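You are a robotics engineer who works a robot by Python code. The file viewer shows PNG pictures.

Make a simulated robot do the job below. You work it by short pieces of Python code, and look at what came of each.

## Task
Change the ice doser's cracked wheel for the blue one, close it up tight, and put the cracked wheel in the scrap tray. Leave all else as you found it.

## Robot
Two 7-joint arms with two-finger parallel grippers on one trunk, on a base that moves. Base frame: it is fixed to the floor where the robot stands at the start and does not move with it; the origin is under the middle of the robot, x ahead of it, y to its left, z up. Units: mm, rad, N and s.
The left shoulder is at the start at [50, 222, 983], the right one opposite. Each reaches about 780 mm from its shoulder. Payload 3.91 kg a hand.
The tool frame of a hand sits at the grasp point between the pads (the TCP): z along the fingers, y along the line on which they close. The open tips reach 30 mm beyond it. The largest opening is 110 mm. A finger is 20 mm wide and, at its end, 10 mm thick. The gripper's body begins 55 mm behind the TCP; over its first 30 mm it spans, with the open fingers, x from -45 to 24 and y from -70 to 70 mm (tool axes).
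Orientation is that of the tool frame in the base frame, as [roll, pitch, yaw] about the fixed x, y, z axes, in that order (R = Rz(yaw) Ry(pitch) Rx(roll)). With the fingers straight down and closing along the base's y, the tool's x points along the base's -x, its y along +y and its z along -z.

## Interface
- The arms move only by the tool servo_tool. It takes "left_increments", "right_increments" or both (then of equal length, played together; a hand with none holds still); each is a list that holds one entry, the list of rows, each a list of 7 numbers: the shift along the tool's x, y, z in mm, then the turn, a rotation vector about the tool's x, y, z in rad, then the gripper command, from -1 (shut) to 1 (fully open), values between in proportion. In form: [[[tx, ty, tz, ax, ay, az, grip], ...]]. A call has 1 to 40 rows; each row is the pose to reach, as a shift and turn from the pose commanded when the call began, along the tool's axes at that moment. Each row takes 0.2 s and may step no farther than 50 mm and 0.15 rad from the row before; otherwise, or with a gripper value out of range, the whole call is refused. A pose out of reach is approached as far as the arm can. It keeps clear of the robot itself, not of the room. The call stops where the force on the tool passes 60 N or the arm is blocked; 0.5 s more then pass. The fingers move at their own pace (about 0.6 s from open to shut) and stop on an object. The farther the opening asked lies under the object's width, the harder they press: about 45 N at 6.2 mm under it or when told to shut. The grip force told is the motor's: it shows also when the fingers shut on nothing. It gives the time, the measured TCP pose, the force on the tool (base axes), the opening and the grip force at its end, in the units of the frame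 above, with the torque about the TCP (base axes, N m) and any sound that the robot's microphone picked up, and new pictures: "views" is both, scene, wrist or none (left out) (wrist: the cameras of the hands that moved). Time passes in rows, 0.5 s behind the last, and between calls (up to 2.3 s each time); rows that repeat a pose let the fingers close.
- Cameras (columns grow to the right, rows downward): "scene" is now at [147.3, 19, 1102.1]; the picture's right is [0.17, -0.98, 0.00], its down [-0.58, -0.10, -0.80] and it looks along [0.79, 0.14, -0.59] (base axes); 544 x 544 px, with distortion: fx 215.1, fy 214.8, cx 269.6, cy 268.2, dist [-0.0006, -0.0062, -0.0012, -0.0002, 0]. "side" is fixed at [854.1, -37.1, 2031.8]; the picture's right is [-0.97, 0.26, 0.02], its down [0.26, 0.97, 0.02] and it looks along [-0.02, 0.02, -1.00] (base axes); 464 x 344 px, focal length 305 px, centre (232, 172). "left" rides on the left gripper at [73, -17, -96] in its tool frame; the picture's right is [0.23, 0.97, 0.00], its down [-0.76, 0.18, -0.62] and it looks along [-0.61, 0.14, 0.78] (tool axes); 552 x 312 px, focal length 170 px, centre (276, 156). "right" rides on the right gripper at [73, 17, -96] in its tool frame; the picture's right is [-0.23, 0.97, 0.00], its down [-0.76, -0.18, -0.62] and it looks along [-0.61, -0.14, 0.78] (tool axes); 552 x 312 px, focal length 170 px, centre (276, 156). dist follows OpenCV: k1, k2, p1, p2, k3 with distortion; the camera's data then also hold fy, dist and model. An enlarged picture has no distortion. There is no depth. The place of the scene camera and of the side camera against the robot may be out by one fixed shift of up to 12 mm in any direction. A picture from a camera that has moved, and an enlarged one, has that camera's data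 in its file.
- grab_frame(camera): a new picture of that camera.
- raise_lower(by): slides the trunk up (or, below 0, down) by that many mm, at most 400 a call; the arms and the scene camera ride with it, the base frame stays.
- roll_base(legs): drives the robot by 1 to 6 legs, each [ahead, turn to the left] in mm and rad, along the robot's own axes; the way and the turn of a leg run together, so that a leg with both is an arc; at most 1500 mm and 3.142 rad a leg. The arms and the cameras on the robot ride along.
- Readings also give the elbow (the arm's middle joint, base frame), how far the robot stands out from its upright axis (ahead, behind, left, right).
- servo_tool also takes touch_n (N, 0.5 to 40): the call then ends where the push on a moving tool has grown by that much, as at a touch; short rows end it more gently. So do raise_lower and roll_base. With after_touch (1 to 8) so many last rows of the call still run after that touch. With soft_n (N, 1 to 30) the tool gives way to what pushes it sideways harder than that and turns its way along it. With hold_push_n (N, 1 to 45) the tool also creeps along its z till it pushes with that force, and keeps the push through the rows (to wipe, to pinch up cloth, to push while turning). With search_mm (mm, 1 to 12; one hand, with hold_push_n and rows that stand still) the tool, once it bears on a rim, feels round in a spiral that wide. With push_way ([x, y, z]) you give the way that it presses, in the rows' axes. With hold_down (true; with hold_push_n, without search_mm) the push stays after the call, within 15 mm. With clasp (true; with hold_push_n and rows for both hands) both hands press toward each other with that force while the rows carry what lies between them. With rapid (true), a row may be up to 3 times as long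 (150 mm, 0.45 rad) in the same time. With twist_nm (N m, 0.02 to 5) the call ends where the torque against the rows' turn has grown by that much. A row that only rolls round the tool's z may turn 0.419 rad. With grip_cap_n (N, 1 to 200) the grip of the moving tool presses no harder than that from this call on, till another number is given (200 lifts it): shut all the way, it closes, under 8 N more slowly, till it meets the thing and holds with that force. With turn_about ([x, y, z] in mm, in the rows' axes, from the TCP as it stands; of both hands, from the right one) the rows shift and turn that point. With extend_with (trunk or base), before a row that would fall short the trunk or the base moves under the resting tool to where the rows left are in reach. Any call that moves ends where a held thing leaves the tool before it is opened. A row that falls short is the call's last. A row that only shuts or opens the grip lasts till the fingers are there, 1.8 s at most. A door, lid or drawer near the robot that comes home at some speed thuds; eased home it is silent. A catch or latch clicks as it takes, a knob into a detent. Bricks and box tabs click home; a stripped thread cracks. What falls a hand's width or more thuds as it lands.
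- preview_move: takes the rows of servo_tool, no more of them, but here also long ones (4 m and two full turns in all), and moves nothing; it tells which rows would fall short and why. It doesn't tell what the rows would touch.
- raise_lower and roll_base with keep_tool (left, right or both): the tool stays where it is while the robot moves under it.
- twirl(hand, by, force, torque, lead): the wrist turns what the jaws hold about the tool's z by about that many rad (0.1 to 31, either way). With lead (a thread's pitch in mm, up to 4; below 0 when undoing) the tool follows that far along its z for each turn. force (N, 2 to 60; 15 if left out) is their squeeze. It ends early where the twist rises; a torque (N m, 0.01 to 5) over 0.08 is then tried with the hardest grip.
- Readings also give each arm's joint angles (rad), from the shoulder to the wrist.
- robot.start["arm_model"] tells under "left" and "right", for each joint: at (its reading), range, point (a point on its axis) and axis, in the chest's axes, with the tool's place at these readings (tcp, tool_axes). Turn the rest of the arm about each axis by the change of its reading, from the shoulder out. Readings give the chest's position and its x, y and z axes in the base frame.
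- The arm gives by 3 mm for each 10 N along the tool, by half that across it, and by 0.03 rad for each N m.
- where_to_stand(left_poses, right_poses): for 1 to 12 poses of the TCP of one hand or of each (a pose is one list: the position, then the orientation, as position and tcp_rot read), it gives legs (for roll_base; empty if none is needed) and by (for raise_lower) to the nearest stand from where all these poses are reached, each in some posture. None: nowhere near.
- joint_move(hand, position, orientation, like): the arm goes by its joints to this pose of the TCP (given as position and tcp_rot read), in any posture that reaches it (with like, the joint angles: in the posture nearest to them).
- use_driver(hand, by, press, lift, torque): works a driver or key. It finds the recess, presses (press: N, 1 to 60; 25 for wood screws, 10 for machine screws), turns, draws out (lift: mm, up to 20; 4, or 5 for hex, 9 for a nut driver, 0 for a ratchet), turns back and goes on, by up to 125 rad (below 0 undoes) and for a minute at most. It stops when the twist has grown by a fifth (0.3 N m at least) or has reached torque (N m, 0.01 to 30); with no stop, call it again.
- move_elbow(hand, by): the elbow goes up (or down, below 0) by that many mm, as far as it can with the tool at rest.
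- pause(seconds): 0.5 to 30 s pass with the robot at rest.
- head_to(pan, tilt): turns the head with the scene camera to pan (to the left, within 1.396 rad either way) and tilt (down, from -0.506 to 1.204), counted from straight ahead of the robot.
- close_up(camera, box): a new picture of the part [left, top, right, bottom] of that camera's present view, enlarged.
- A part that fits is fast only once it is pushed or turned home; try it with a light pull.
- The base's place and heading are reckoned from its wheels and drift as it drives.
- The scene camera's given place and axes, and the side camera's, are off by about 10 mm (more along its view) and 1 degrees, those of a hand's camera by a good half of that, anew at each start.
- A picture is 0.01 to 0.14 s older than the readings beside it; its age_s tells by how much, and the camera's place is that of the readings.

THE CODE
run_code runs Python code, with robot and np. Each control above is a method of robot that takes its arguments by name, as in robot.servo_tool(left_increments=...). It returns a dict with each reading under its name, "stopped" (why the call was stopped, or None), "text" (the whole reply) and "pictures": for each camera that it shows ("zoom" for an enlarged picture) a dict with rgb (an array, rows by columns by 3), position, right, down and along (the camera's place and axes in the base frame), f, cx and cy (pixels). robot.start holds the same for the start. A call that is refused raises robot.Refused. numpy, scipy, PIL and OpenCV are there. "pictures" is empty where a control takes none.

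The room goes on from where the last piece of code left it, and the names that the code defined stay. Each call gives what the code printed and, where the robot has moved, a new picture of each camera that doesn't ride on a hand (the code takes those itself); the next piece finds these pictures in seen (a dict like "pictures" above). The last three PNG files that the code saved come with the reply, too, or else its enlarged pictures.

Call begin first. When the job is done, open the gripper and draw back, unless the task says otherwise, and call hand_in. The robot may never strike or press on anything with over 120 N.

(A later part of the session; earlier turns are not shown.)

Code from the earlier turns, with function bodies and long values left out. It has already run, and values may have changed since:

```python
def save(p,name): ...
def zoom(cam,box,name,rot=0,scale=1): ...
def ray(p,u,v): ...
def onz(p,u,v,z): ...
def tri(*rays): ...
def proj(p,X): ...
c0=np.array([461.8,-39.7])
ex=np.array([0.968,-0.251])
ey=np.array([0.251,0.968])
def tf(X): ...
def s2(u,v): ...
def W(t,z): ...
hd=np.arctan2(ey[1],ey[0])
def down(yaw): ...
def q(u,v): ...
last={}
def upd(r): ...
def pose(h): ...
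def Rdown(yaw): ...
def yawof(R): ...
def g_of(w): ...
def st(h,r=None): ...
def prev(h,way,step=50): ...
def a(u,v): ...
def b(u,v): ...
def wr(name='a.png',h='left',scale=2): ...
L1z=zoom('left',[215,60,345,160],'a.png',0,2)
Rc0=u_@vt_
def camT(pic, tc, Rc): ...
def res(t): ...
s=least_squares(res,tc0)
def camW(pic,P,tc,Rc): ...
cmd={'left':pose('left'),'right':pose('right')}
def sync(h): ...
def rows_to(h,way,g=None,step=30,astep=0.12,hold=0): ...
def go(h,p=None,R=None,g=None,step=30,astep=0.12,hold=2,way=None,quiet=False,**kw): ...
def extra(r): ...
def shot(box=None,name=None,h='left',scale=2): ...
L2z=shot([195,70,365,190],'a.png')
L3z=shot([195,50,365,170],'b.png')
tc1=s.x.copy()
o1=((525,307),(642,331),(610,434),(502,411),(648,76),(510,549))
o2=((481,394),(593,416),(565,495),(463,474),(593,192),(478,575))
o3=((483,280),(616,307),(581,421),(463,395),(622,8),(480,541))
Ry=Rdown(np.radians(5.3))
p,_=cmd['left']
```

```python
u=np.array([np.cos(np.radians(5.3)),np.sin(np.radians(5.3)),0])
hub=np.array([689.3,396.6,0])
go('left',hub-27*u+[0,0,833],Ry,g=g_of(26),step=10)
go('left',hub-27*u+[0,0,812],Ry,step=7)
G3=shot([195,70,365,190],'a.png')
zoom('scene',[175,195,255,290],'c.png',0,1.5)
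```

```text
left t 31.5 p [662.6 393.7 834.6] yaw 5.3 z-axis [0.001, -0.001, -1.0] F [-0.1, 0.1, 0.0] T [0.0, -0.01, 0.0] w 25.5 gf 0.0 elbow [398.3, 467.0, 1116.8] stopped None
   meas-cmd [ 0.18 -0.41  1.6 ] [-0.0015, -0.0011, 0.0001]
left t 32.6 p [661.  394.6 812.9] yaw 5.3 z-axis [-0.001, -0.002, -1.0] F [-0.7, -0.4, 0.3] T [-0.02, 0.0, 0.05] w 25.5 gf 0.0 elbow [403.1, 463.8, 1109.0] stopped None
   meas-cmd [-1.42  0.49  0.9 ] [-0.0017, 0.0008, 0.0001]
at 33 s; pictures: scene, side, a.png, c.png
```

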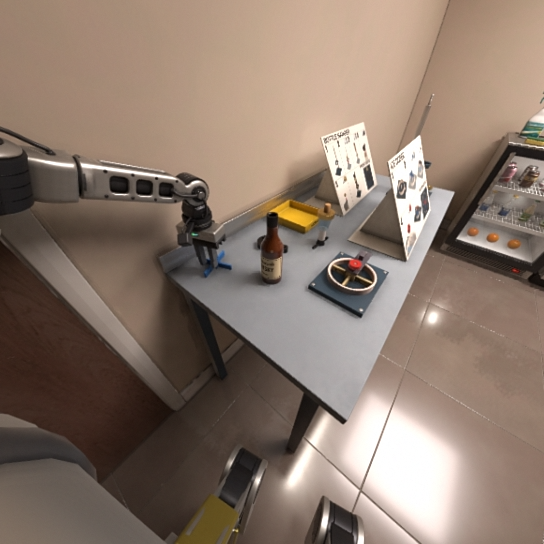

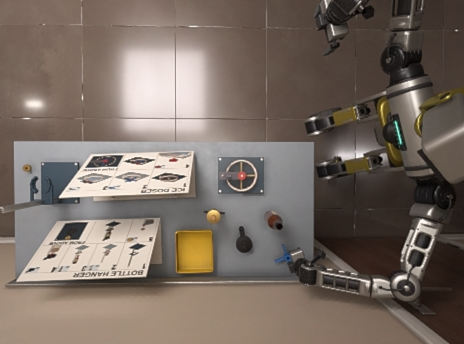

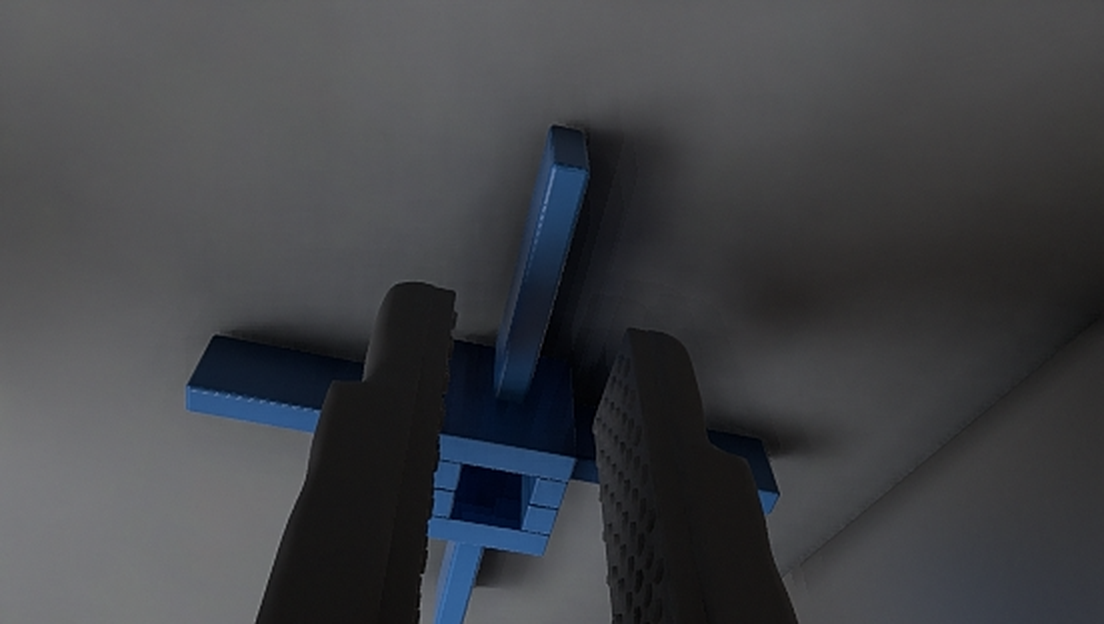

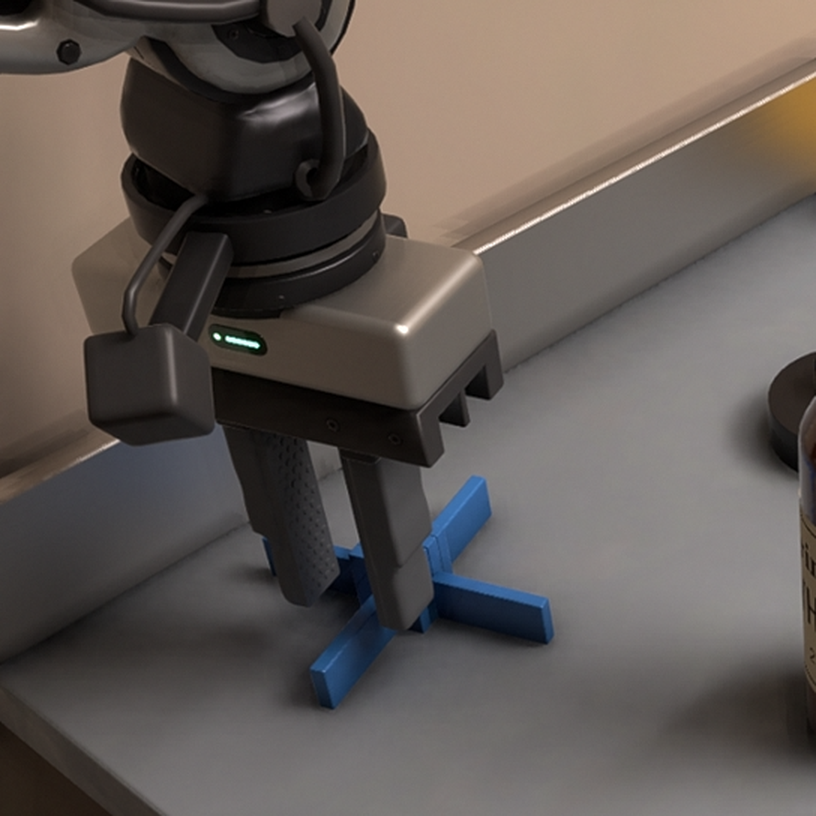

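```python
go('left',hub-27*u+[0,-0.7,780],Ry,step=2,hold=0,touch_n=3)
zt=pose('left')[0][2]; print('touch',zt)
p,_=cmd['left']
go('left',p+[0,0,1.0],Ry,step=2,hold=0)
go('left',g=-1,hold=4,grip_cap_n=30)
G1=shot([195,70,365,190],'a.png')
p,_=cmd['left']
go('left',p+[0,0,6],step=2,hold=6)
G2=shot([195,70,365,190],'b.png')
zoom('scene',[175,195,255,290],'c.png',0,1.5)
```

```text
(resynced)
left t 35.9 p [663.4 393.1 788.7] yaw 5.3 z-axis [-0.001, -0.002, -1.0] F [-0.2, -0.3, 1.0] T [-0.03, -0.02, 0.02] w 25.5 gf 0.0 elbow [407.8, 460.5, 1099.7] stopped stopped in row 14 (left hand): the force on the tool changed by as much as was asked; the commanded pose now lies on the row's line, as far along as the tool got
   meas-cmd [ 0.98 -0.31  8.7 ] [-0.0017, 0.0008, 0.0001]
  | stopped in row 14 (left hand): the force on the tool changed by as much as was asked; the commanded pose now lies on the row's line, as far along as the tool got
touch 788.7
left t 36.3 p [661.2 395.2 791.8] yaw 5.3 z-axis [-0.001, -0.002, -1.0] F [1.0, -0.3, 0.2] T [0.01, -0.02, 0.04] w 25.5 gf 0.1 elbow [408.3, 458.6, 1098.3] stopped None
   meas-cmd [-2.2  2.1  2.1] [-0.0017, 0.0008, 0.0001]
left t 38.3 p [661.2 395.2 791.8] yaw 5.3 z-axis [-0.001, -0.002, -1.0] F [0.5, -0.1, -0.3] T [0.01, 0.02, 0.0] w 5.0 gf 27.0 elbow [408.3, 458.6, 1098.3] stopped None
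   meas-cmd [-2.2  2.1  2.1] [-0.0017, 0.0008, 0.0001]
left t 40.2 p [662.7 394.2 796.1] yaw 5.3 z-axis [-0.001, -0.002, -1.0] F [0.6, 0.6, -0.9] T [0.01, -0.02, -0.02] w 5.0 gf 27.2 elbow [406.6, 463.7, 1101.0] stopped None
   meas-cmd [-0.7  1.1  0.4] [-0.0017, 0.0008, 0.0001]
at 40 s; pictures: scene, side, a.png, b.png, c.png
```

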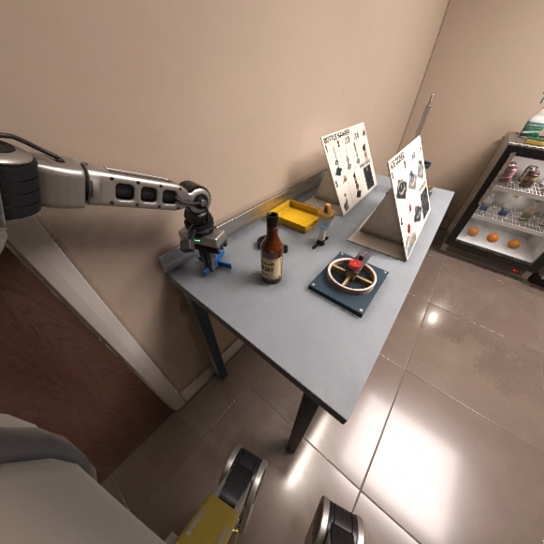

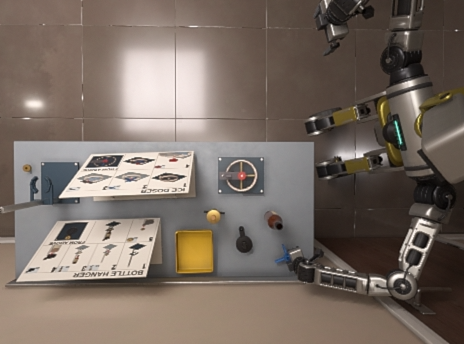

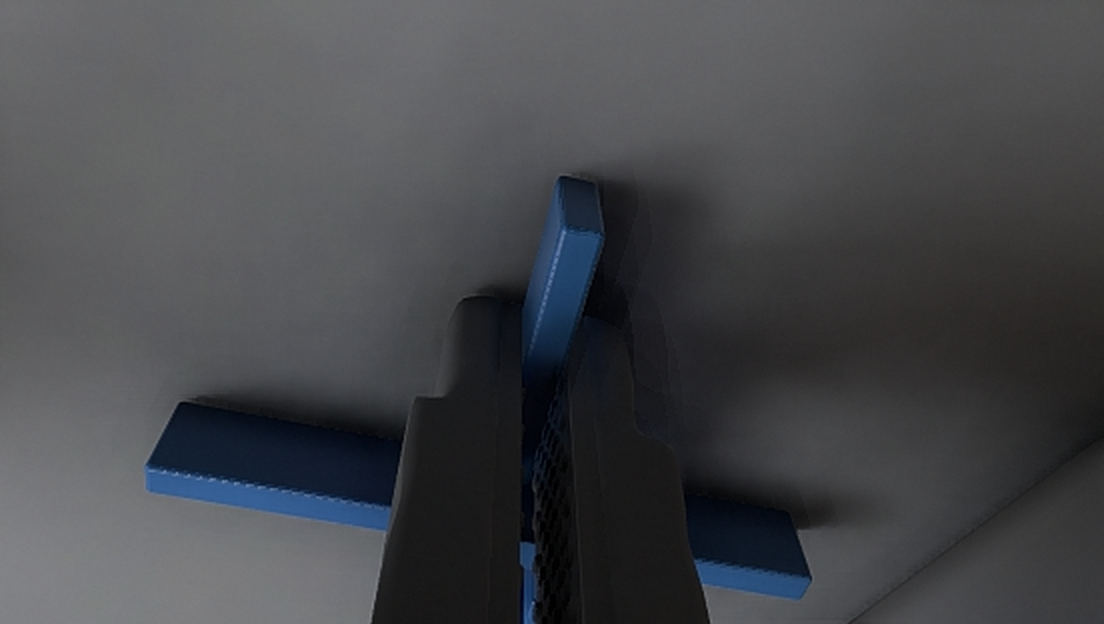

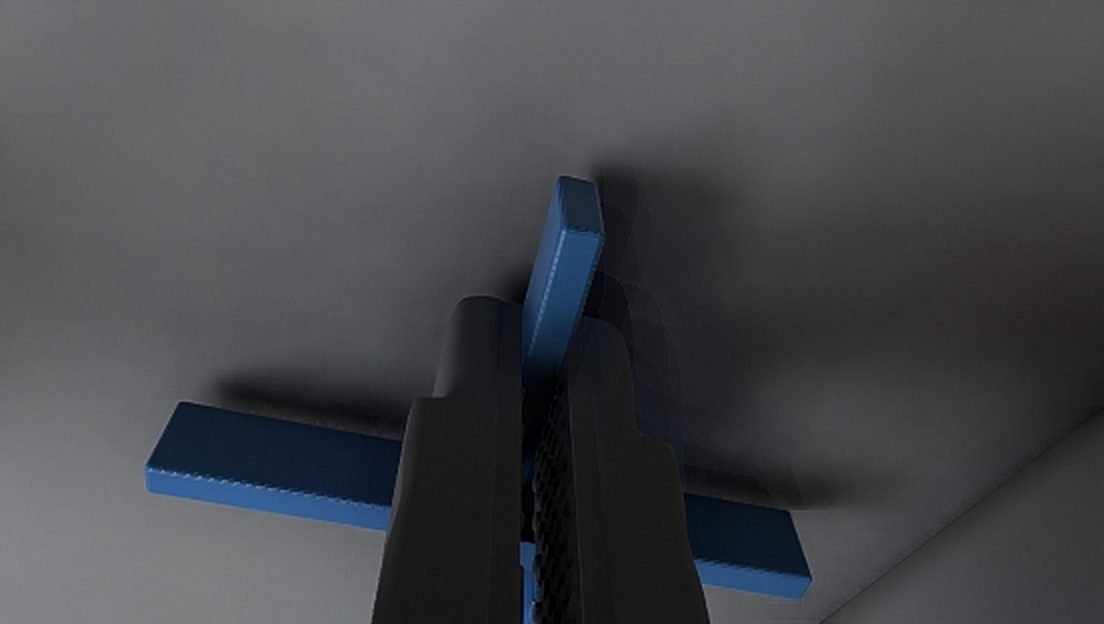

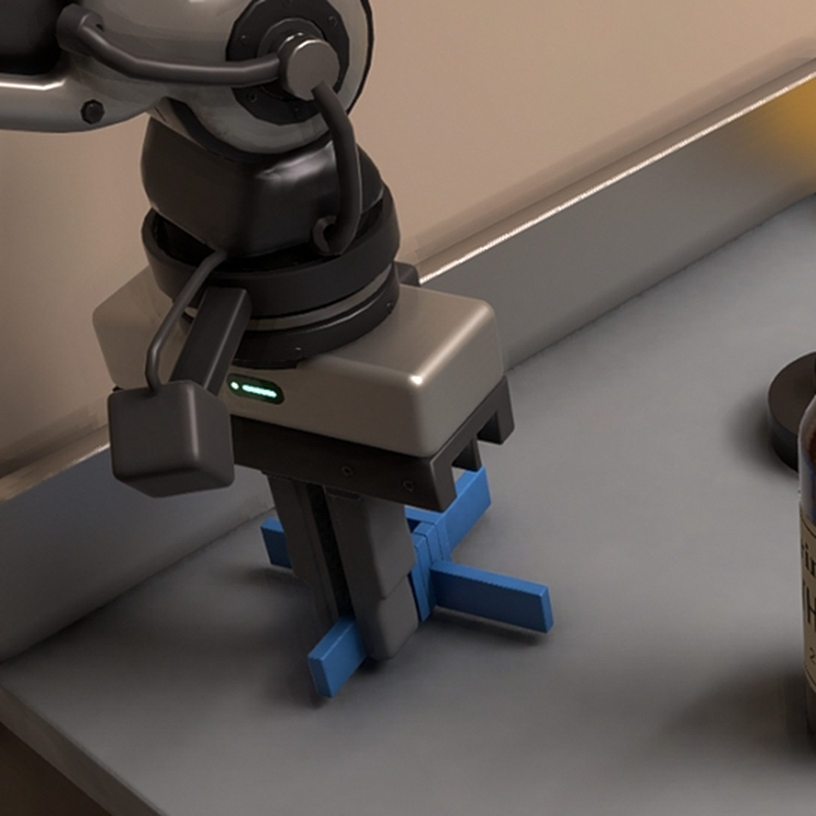

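```python
p,_=cmd['left']
go('left',p+[0,0,15],step=5,hold=10)
G3=shot([195,70,365,190],'a.png')
def bluemask(pic):
    a=pic['rgb'].astype(int); return (a[...,2]-a[...,0]>18)
print([ (np.array(np.nonzero(bluemask(g))).mean(1),bluemask(g).sum()) for g in (G1,G2,G3)])
Rt=Rdown(hd-np.pi/2)
tgt=np.array(W((85-27,85),860)); print(tgt)
prev('left',[([600,385,860],Ry),([540,250,860],Ry),(tgt,Rt),(tgt-[0,0,70],Rt)])
```

```text
left t 42.9 p [662.  393.7 812.5] yaw 5.3 z-axis [-0.001, -0.002, -1.0] F [0.3, -0.5, -0.1] T [0.03, 0.03, -0.01] w 5.0 gf 26.6 elbow [403.2, 461.4, 1104.1] stopped None
   meas-cmd [-1.4  0.6  1.8] [-0.0017, 0.0008, 0.0001]
[(array([220.38, 222.61]), np.int64(10401)), (array([220.99, 225.68]), np.int64(11079)), (array([221.23, 225.79]), np.int64(11144))]
[539.28  28.02 860.  ]
every row is in reach
at 43 s; pictures: scene, side, a.png
```

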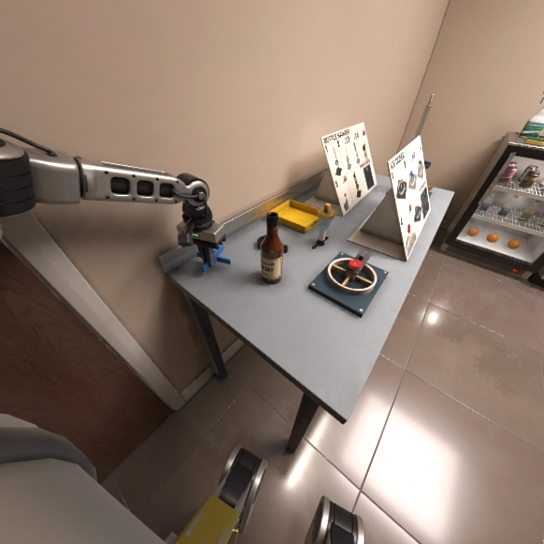

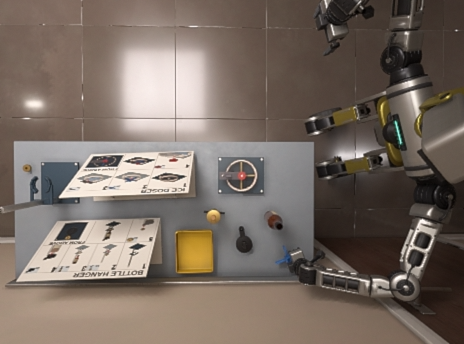

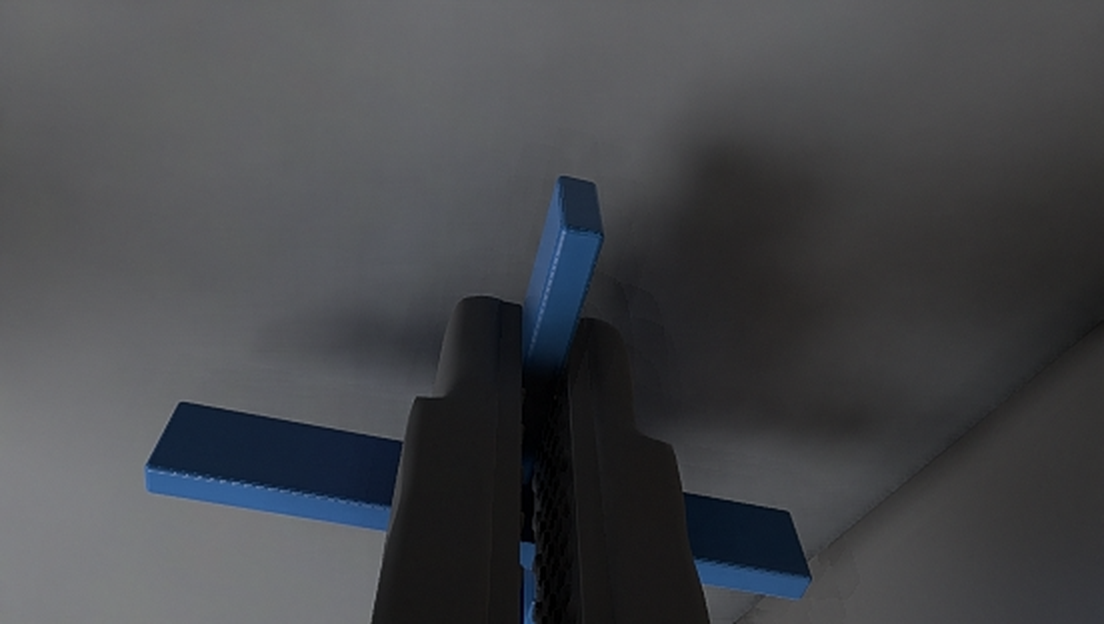

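```python
for p,R in (([620,360,835],Ry),([575,305,835],Ry),([555,230,835],Rdown(0)),([545,130,835],Rdown(-0.15)),([539.3,28,835],Rt)):
    r=go('left',p,R,step=20,hold=0); print(tf(last['left_elbow']))
    if r['stopped'] or tf(last['left_elbow'])[1]>497: break
wr('a.png')
```

```text
left t 43.9 p [618.1 360.2 838.7] yaw 5.3 z-axis [0.001, -0.0, -1.0] F [0.3, 0.0, -0.6] T [0.01, 0.02, 0.0] w 5.0 gf 27.3 elbow [374.9, 481.6, 1121.4] stopped None
   meas-cmd [-1.9  0.2  3.7] [-0.0005, -0.0011, 0.0001]
[-214.97  482.81]
left t 45.2 p [573.8 306.4 837.5] yaw 5.3 z-axis [-0.001, -0.002, -1.0] F [-1.2, 0.3, -0.4] T [-0.01, 0.0, -0.02] w 5.0 gf 26.4 elbow [370.9, 481.9, 1122.9] stopped None
   meas-cmd [-1.2  1.4  2.5] [-0.0017, 0.0008, 0.0001]
[-218.91  482.09]
left t 46.3 p [552.8 229.5 834.9] yaw 0.1 z-axis [-0.003, 0.003, -1.0] F [-0.7, 0.5, 0.3] T [0.01, 0.0, 0.0] w 5.0 gf 27.2 elbow [404.8, 462.1, 1124.9] stopped None
   meas-cmd [-2.2 -0.5 -0.1] [0.0026, 0.003, 0.0026]
[-181.13  471.44]
left t 48.0 p [545. 131. 835.] yaw -8.3 z-axis [0.001, 0.004, -1.0] F [-1.0, 1.4, 0.1] T [0.03, 0.01, 0.0] w 5.0 gf 27.2 elbow [471.2, 390.8, 1131.7] stopped None
   meas-cmd [0. 1. 0.] [0.0036, -0.0005, 0.0044]
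[-98.96 419.08]
left t 49.6 p [538.2  28.5 835.1] yaw -14.2 z-axis [0.001, 0.001, -1.0] F [-0.2, -0.1, 0.8] T [0.01, 0.01, 0.01] w 5.0 gf 26.9 elbow [512.5, 298.5, 1123.5] stopped None
   meas-cmd [-1.1  0.5  0.1] [0.0013, -0.0014, 0.0051]
[-35.81 340.1 ]
at 50 s; pictures: scene, side, a.png
```

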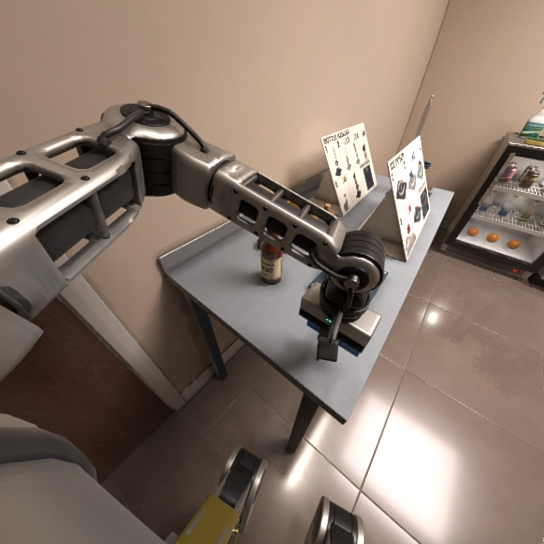

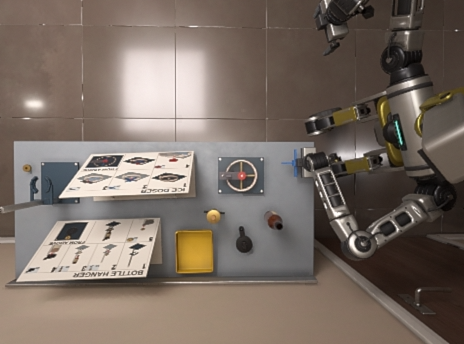

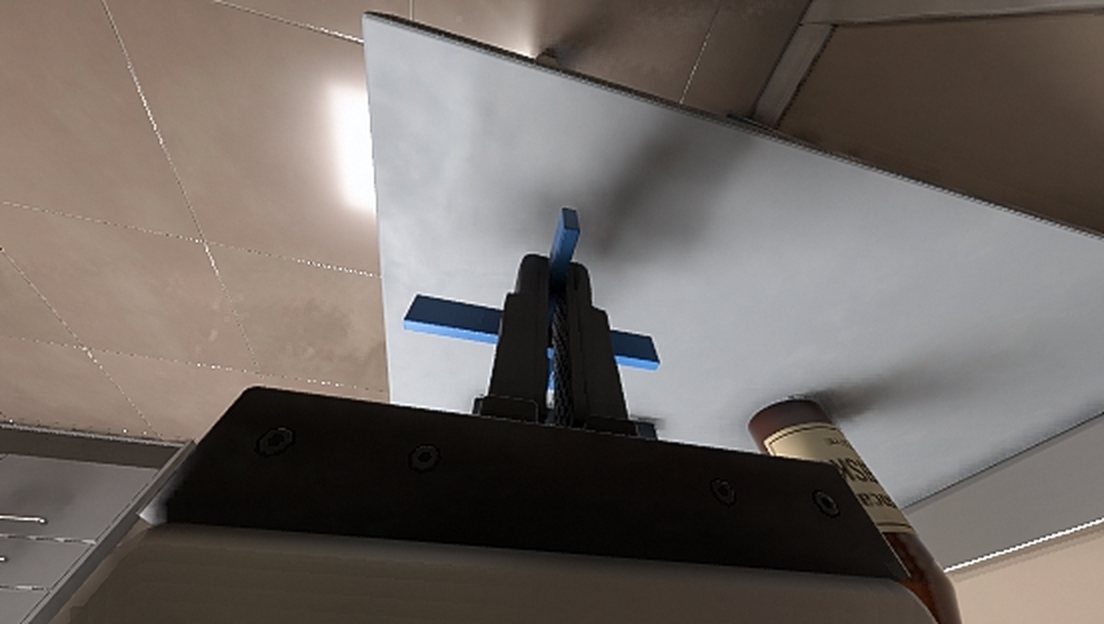

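```python
go('left',[539.3,28,798],Rt,step=12,hold=0)
go('left',[539.3,28,784],Rt,step=1,hold=0,touch_n=2)
go('left',g=g_of(26),hold=2)
p,_=cmd['left']
go('left',p+[0,0,70],step=15)
wr('a.png')
go('left',[480,150,1030],Rdown(0),step=30)
print(last['stands out'])
```

```text
left t 50.8 p [538.5  30.1 799.3] yaw -14.2 z-axis [0.001, 0.001, -1.0] F [0.0, -0.5, -0.7] T [0.0, -0.01, 0.02] w 5.0 gf 26.2 elbow [516.3, 291.2, 1108.3] stopped None
   meas-cmd [-0.8  2.1  1.3] [0.0013, -0.0014, 0.0051]
  (resynced)
left t 53.5 p [538.4  28.8 792.1] yaw -14.2 z-axis [0.001, 0.001, -1.0] F [-0.1, 0.7, 0.5] T [-0.01, 0.05, 0.01] w 5.0 gf 26.5 elbow [517.7, 292.1, 1106.9] stopped stopped in row 11 (left hand): the force on the tool changed by as much as was asked; the commanded pose now lies on the row's line, as far along as the tool got
   meas-cmd [-0.9  0.8  8.1] [0.0013, -0.0014, 0.0051]
  | stopped in row 11 (left hand): the force on the tool changed by as much as was asked; the commanded pose now lies on the row's line, as far along as the tool got
left t 54.4 p [538.3  28.8 792.1] yaw -14.2 z-axis [0.001, 0.001, -1.0] F [-0.6, -0.3, 1.0] T [-0.02, 0.0, -0.01] w 25.7 gf 0.1 elbow [517.7, 292.1, 1106.9] stopped None
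   meas-cmd [-0.1  0.   0. ] [0.0, 0.0, 0.0]
left t 55.9 p [538.6  30.1 861.2] yaw -14.2 z-axis [0.001, 0.001, -1.0] F [0.2, 0.5, 0.2] T [0.02, 0.02, 0.02] w 25.7 gf 0.0 elbow [511.8, 302.8, 1141.2] stopped None
   meas-cmd [ 0.2  1.3 -0.9] [0.0, 0.0, 0.0]
left t 58.1 p [ 481.   152.5 1027.4] yaw -0.5 z-axis [0.005, 0.001, -1.0] F [-0.1, -0.2, 0.7] T [-0.01, -0.02, 0.01] w 25.7 gf 0.1 elbow [406.3, 431.9, 1206.7] stopped None
   meas-cmd [ 1.   2.5 -2.6] [0.0006, -0.005, -0.0096]
[348.0, 293.0, 493.0, 566.0]
at 58 s; pictures: scene, side, a.png
```

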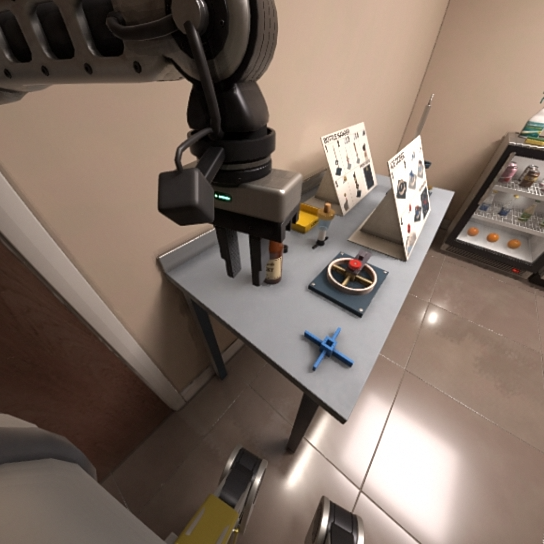

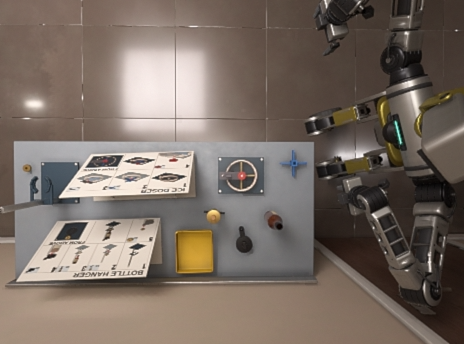

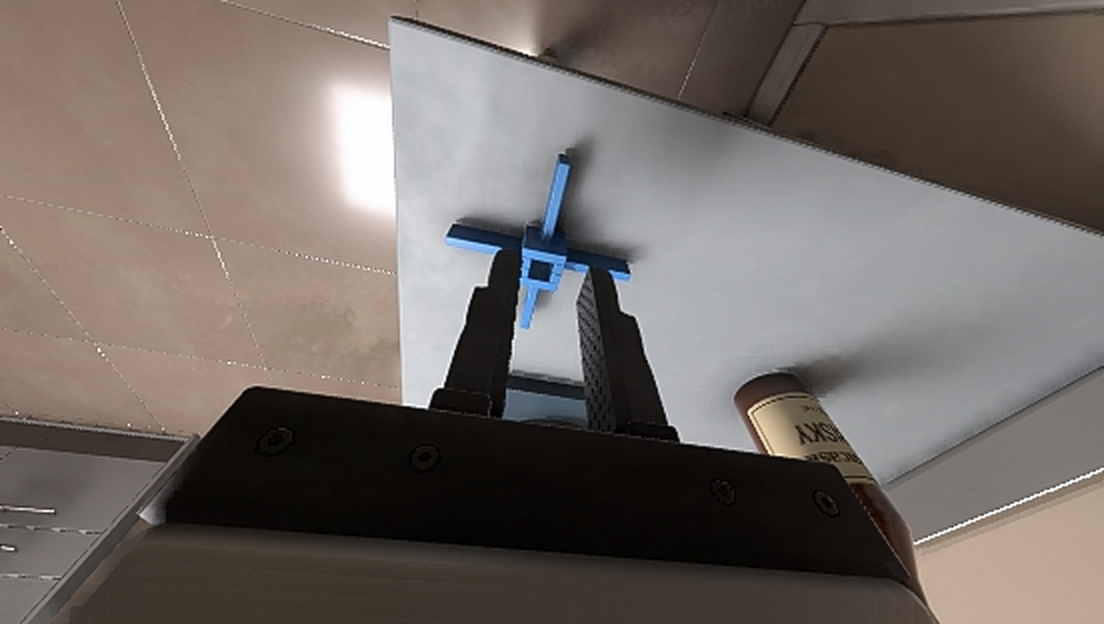

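```python
go('left',[470,170,1130],Rdown(0),step=30)
r=upd(robot.head_to(pan=-1.39,tilt=0.6)); save(r['pictures']['scene'],'a.png'); Cr=r['pictures']['scene']
r=upd(robot.head_to(pan=-0.7,tilt=0.6)); 
wr('b.png','right')
```

```text
left t 59.3 p [ 470.4  171.5 1129.8] yaw -0.5 z-axis [0.003, 0.001, -1.0] F [0.1, 0.0, 0.9] T [-0.02, -0.02, -0.01] w 25.7 gf 0.0 elbow [381.0, 435.8, 1239.5] stopped None
   meas-cmd [ 0.4  1.5 -0.2] [0.0006, -0.003, -0.0096]
at 63 s; pictures: scene, side, a.png, b.png
```

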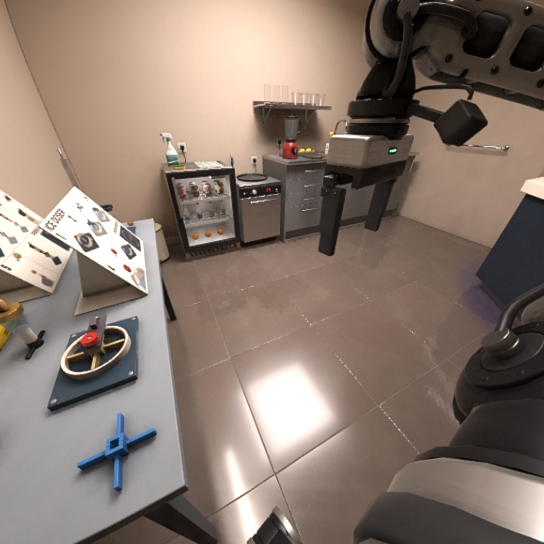

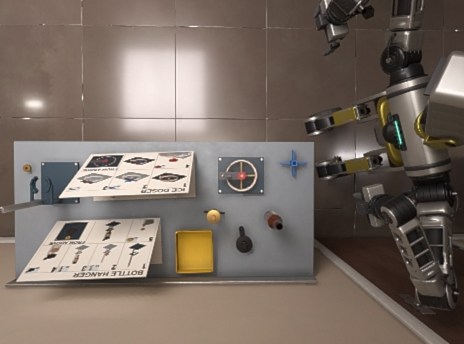

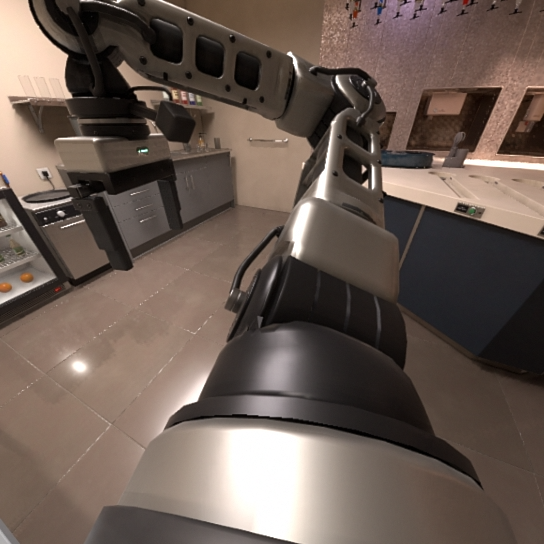

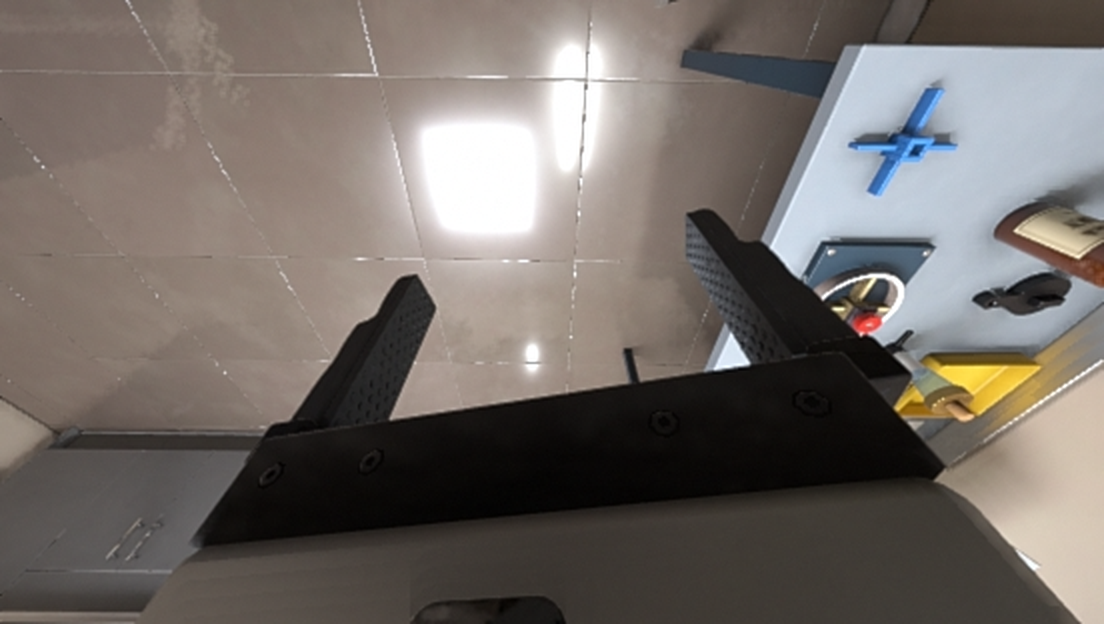

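```python
for uv in ((400,310),(478,358),(540,376)):
    X=onz(Cr,*uv,0);print(X,tf(X))
X=onz(seen['scene'],477,277,0);print(X,tf(X))
for uv in ((390,195),(540,237)):
    for z in (900,1000):
        X=onz(Cr,*uv,z);print(z,X,tf(X))
print(last['robot x, y, heading'],last['chest position'],tf(last['chest position']))
```

```text
[ -550.13 -1472.76     0.  ] [ -619.85 -1641.2 ]
[ -905.4  -1111.85     0.  ] [-1054.34 -1381.  ]
[-1204.71 -1038.3      0.  ] [-1362.53 -1384.94]
[  265.34 -2628.23     0.  ] [  459.55 -2555.01]
900 [ -176.1  -1343.91   900.  ] [ -290.13 -1422.59]
1000 [ -46.04 -954.16 1000.  ] [ -262.06 -1012.66]
900 [-547.41 -911.76  900.  ] [ -758.03 -1097.47]
1000 [-300.22 -658.34 1000.  ] [-582.35 -790.11]
[175.8, -2.8, -0.0] [175.9, 0.8, 1093.5] [-286.92  -32.56]
at 63 s; pictures: none, as the robot has not moved
```

```python
r=upd(robot.head_to(pan=0.0,tilt=0.7))
r=upd(robot.roll_base(legs=[[-100,0],[0,np.radians(-64.5)],[620,0]])); print(r['stopped'],last['robot x, y, heading'],tf(last['chest position']))
if not r['stopped']:
    r=upd(robot.roll_base(legs=[[0,np.radians(50)],[385,0],[0,np.radians(90)]])); print(r['stopped'],last['robot x, y, heading'],tf(last['chest position']))
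extra(r)
```

```text
None [363.1, -552.5, -1.107] [  29.78 -518.43]
None [731.5, -643.2, 1.261] [ 411.16 -516.34]
at 80 s; pictures: scene, side
```

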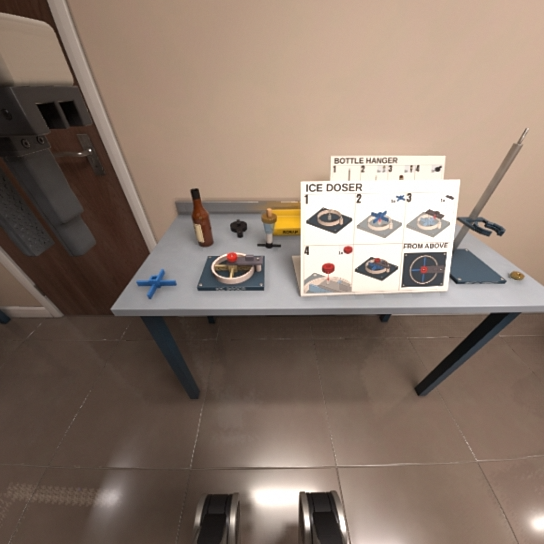

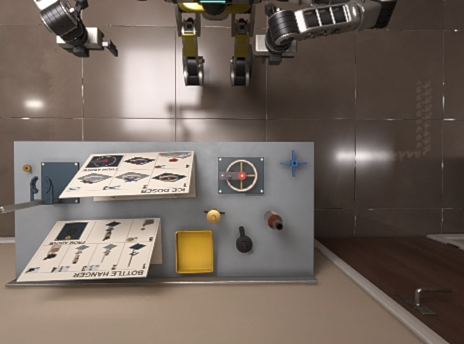

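```python
C4=seen['scene']
zoom('scene',[295,175,395,300],'a.png',0,2)
zoom('scene',[365,175,465,300],'b.png',0,2)
pd1=zoom('scene',[190,225,280,305],'c.png',0,2)
for uv in ((112,310),(540,305)):
    X=onz(C4,*uv,759.5);print(X,tf(X))
```

```text
[489.24 -35.14 759.5 ] [25.41 11.3 ]
[1589.34 -370.6   759.5 ] [1174.52  -37.3 ]
at 80 s; pictures: a.png, b.png, c.png
```

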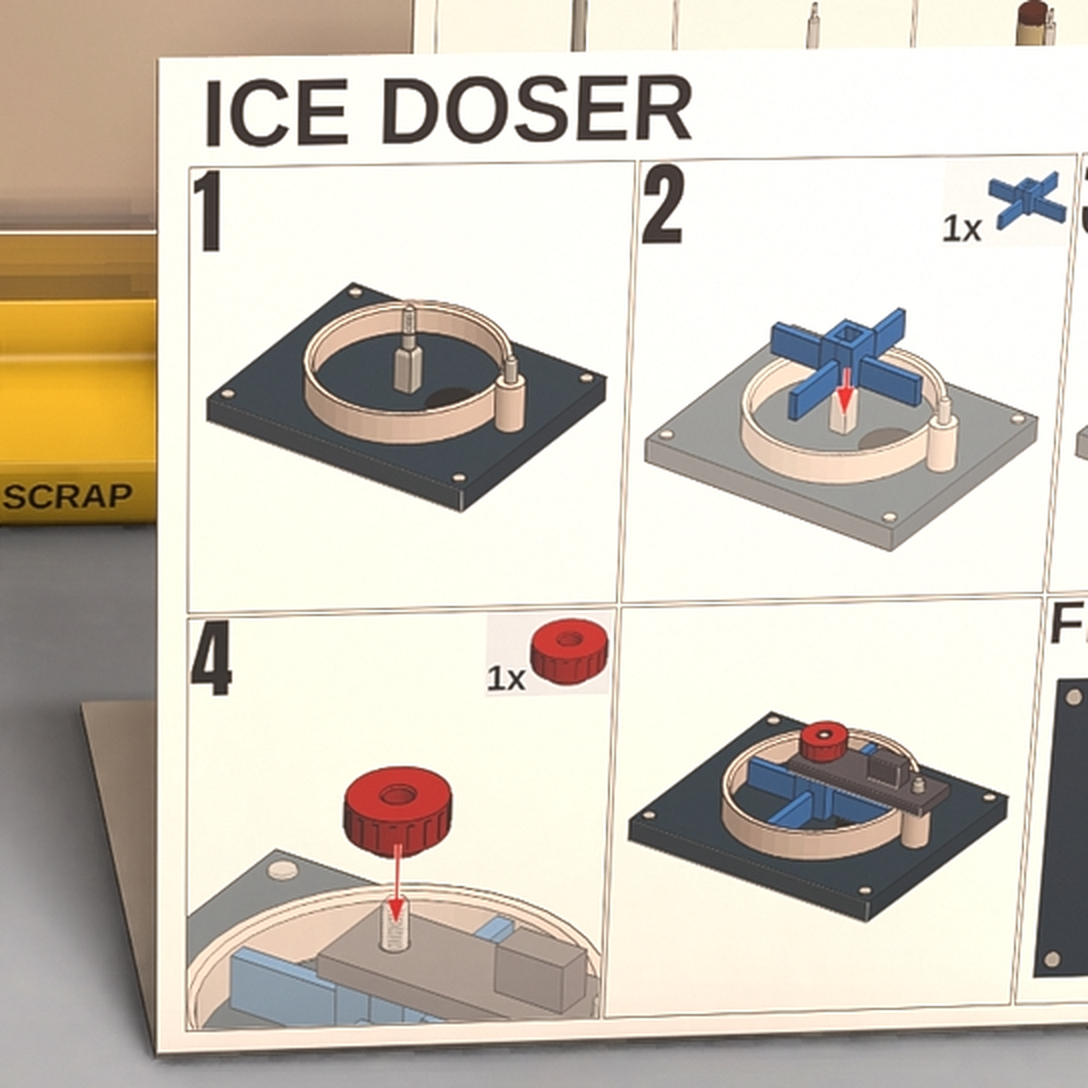

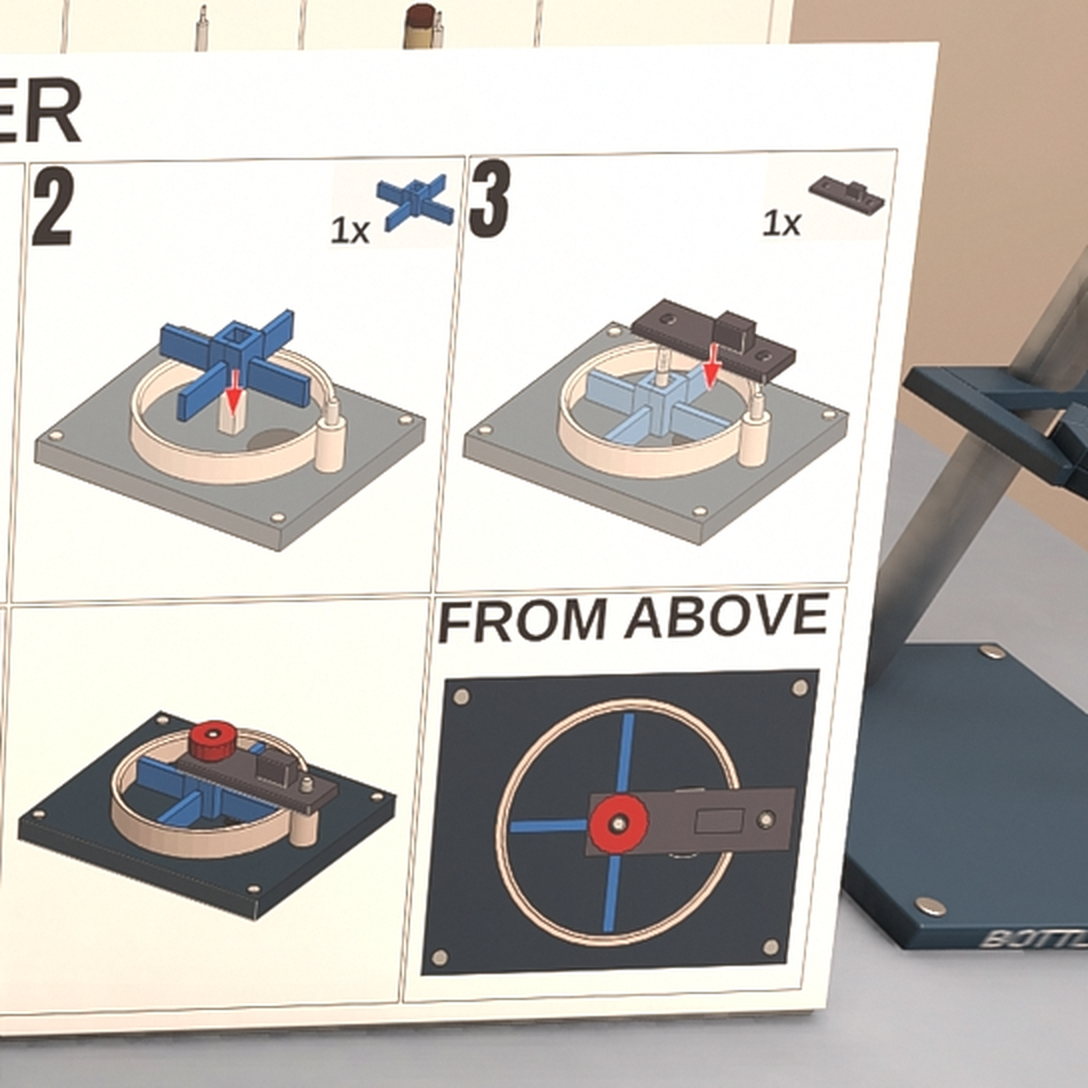

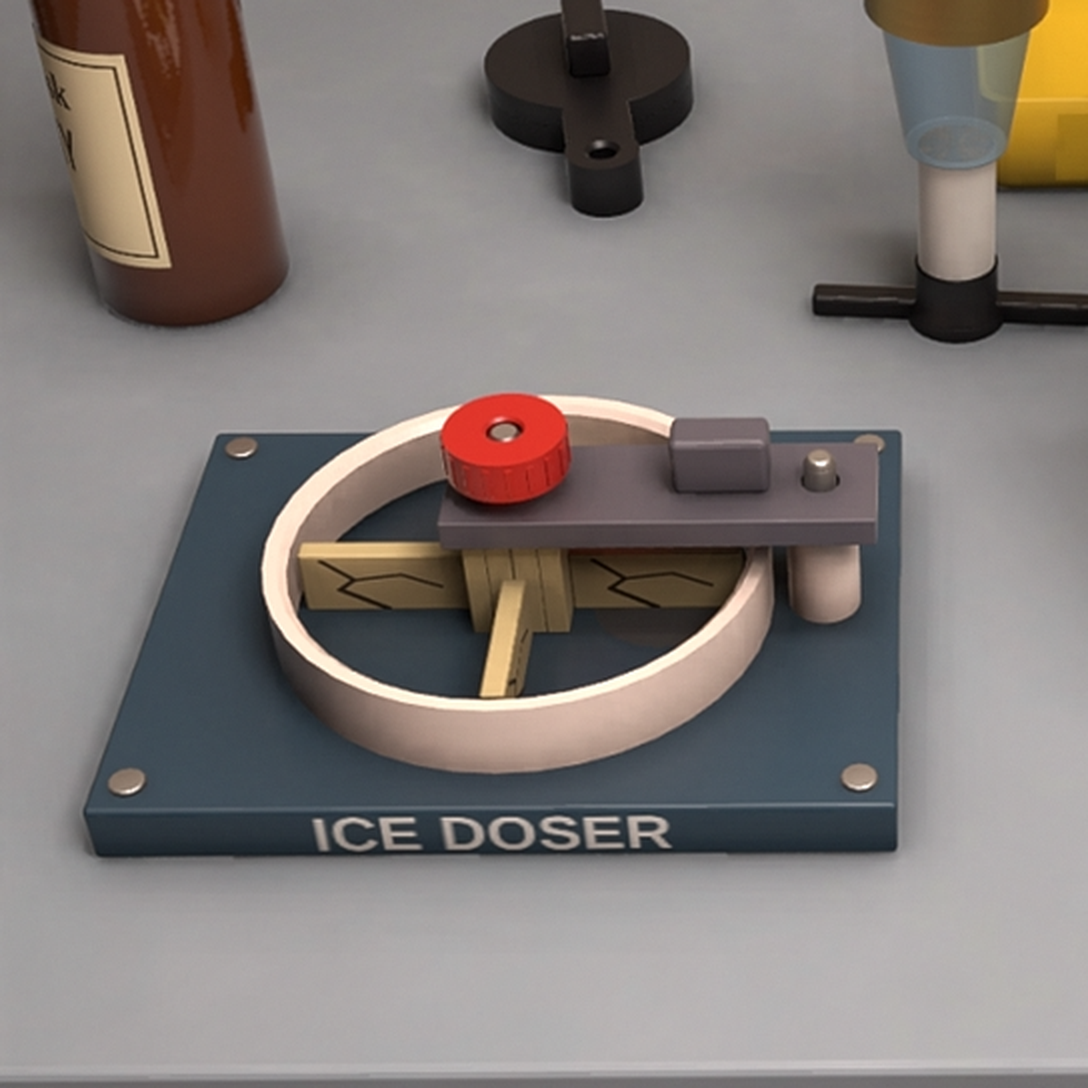

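```python
r=upd(robot.roll_base(legs=[[250,0]])); print(r['text'])
r=upd(robot.head_to(pan=0.3,tilt=0.95))
sync('left');sync('right')
```

```text
time_s: 81.9
left_position: [734.0, -71.5, 1129.8]
left_tcp_rot: [-3.141, 0.001, -1.888]
left_force: [0.2, 0.7, 0.2]
left_torque: [-0.03, 0.01, -0.01]
left_gripper_width: 25.7
left_gripper_force: 0.2
left_joint angles: [2.314, 0.852, -1.567, 2.061, -0.86, 1.817, -1.847]
left_elbow: [455.8, -79.2, 1236.9]
right_position: [1231.8, -262.7, 1100.0]
right_tcp_rot: [3.141, -0.001, -1.885]
right_force: [-0.4, 0.5, 0.6]
right_torque: [0.0, 0.0, 0.0]
right_gripper_width: 109.9
right_gripper_force: 0.0
right_joint angles: [0.401, 1.991, 0.112, 2.114, -0.946, 1.791, -2.588]
right_elbow: [1284.4, -536.4, 1213.8]
trunk travel left (down, up): [-336.0, 147.0]
robot x, y, heading: [806.8, -403.3, 1.256]
stands out: [339.0, 293.0, 492.0, 566.0]
chest position: [806.9, -405.7, 1092.4]
chest axes: [[0.3069, 0.9517, -0.0003], [-0.9517, 0.3069, 0.0], [0.0001, 0.0003, 1.0]]
head pan, tilt: [0.0, 0.698]
at 83 s; pictures: scene, side
```

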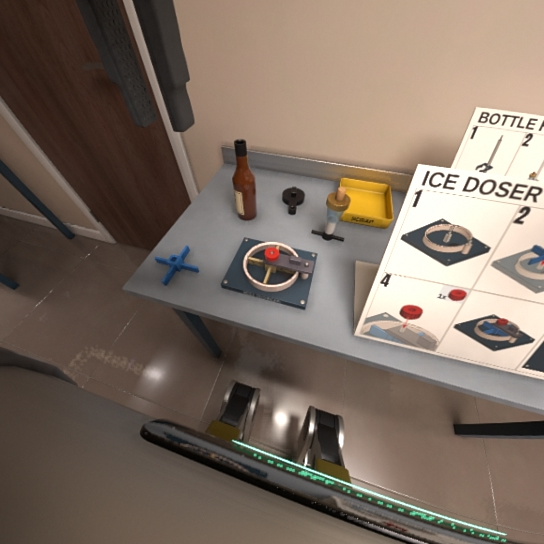

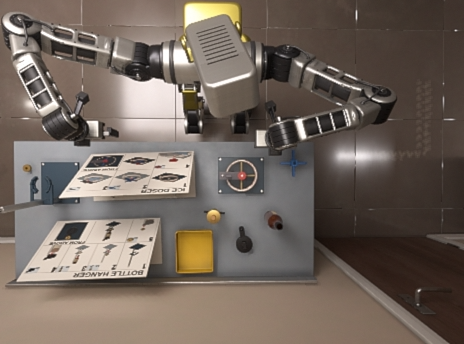

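```python
C5=seen['scene']
pd2=zoom('scene',[215,220,325,320],'a.png',0,2)
A=onz(C5,123,291,759.5);B=onz(C5,540,391,759.5);print(A,B)
d=(B-A)[:2];d/=np.linalg.norm(d)
c0_old,ex_old,ey_old=c0.copy(),ex.copy(),ey.copy()
c0=A[:2].copy();ex=d;ey=np.array([-d[1],d[0]]);hd=np.arctan2(ey[1],ey[0]);print(np.degrees(hd))
for n,(u_,v_,z) in dict(nut=(271,253,836),blue=(177,261,789),bottle=(247,214,759.5),bottletop=(240,141,968),cardbl=(355,334,762),cardtop=(417,165,1040),yel=(329,236,765),tray=(364,203,770)).items():
    X=onz(C5,u_,v_,z);print(n,X,tf(X))
print(tf(last['chest position']),tf(last['left_position']),tf(last['right_position']))
```

```text
[493.34 -34.41 759.5 ] [1292.65 -246.27  759.5 ]
75.15473887482355
nut [826.26   9.12 836.  ] [310.66 127.37]
blue [610.4   26.76 789.  ] [97.47 89.12]
bottle [759.39 222.55 759.5 ] [191.34 316.54]
bottletop [763.02 208.72 968.  ] [198.39 304.11]
cardbl [ 989.86 -138.84  762.  ] [506.7   26.26]
cardtop [1005.99  -20.85 1040.  ] [492.06 144.45]
yel [983.44 124.95 765.  ] [432.91 279.61]
tray [1110.64  255.5   770.  ] [522.42 438.39]
[ 398.34 -278.22] [242.05  26.09] [772.2  -31.09]
at 83 s; pictures: a.png
```

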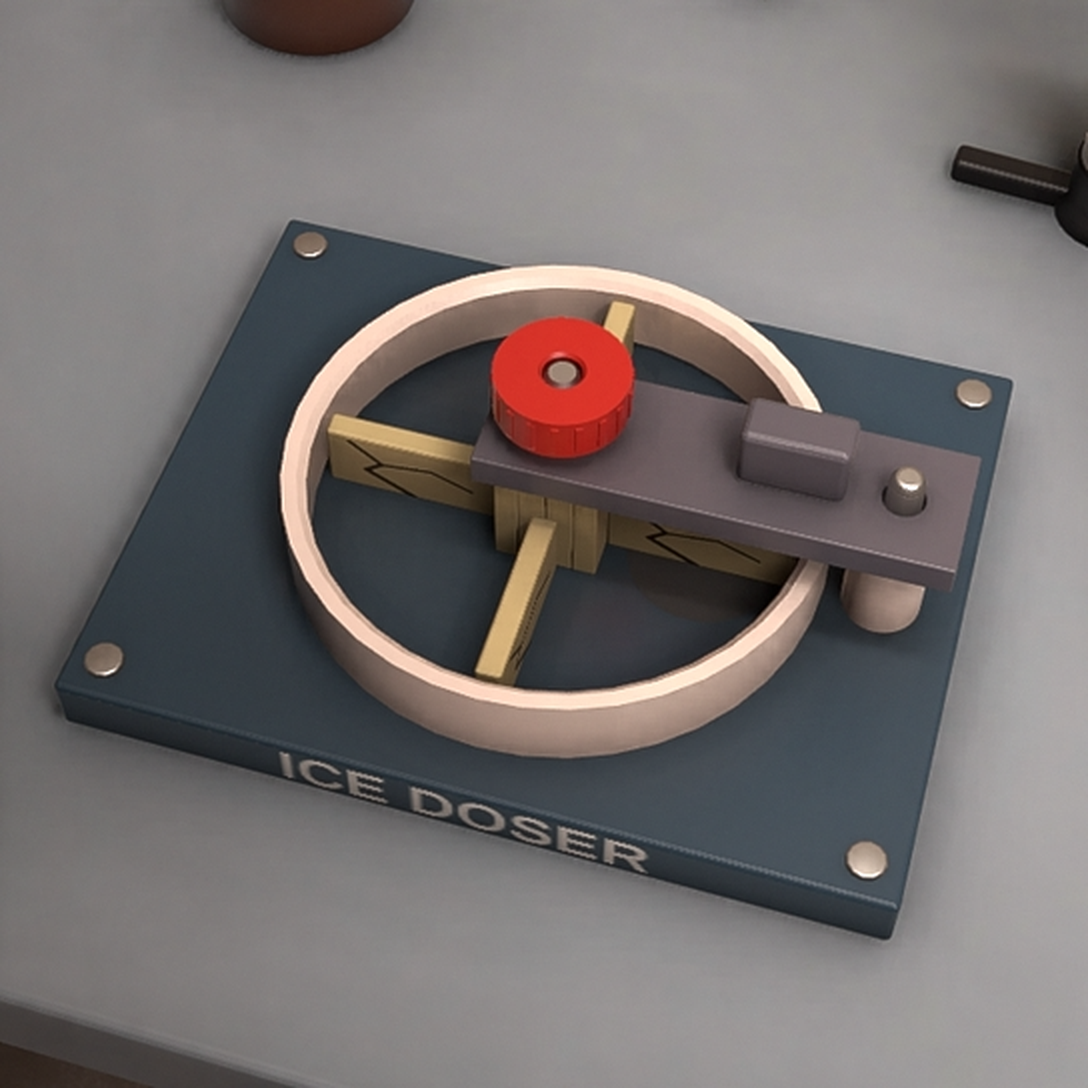

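```python
def Rt_(deg): return Rdown(hd+np.radians(deg))   # yaw relative to the table's depth direction
go('left',W((300,150),930),Rt_(0),g=1,step=25)
print(last['left_joint angles'],tf(last['left_elbow']))
V=[shot(None,'a.png')]
```

```text
left t 85.9 p [820.9  32.6 928.9] yaw 75.1 z-axis [-0.005, -0.001, -1.0] F [0.6, -0.7, -0.2] T [0.0, 0.01, 0.01] w 109.8 gf 0.1 elbow [539.2, -7.6, 1161.1] stopped None
   meas-cmd [-0.86 -1.12 -1.1 ] [-0.0008, 0.005, -0.0001]
[1.85, 0.611, -1.836, 1.847, -1.375, 1.419, -1.899] [37.46 37.66]
at 86 s; pictures: scene, side, a.png
```

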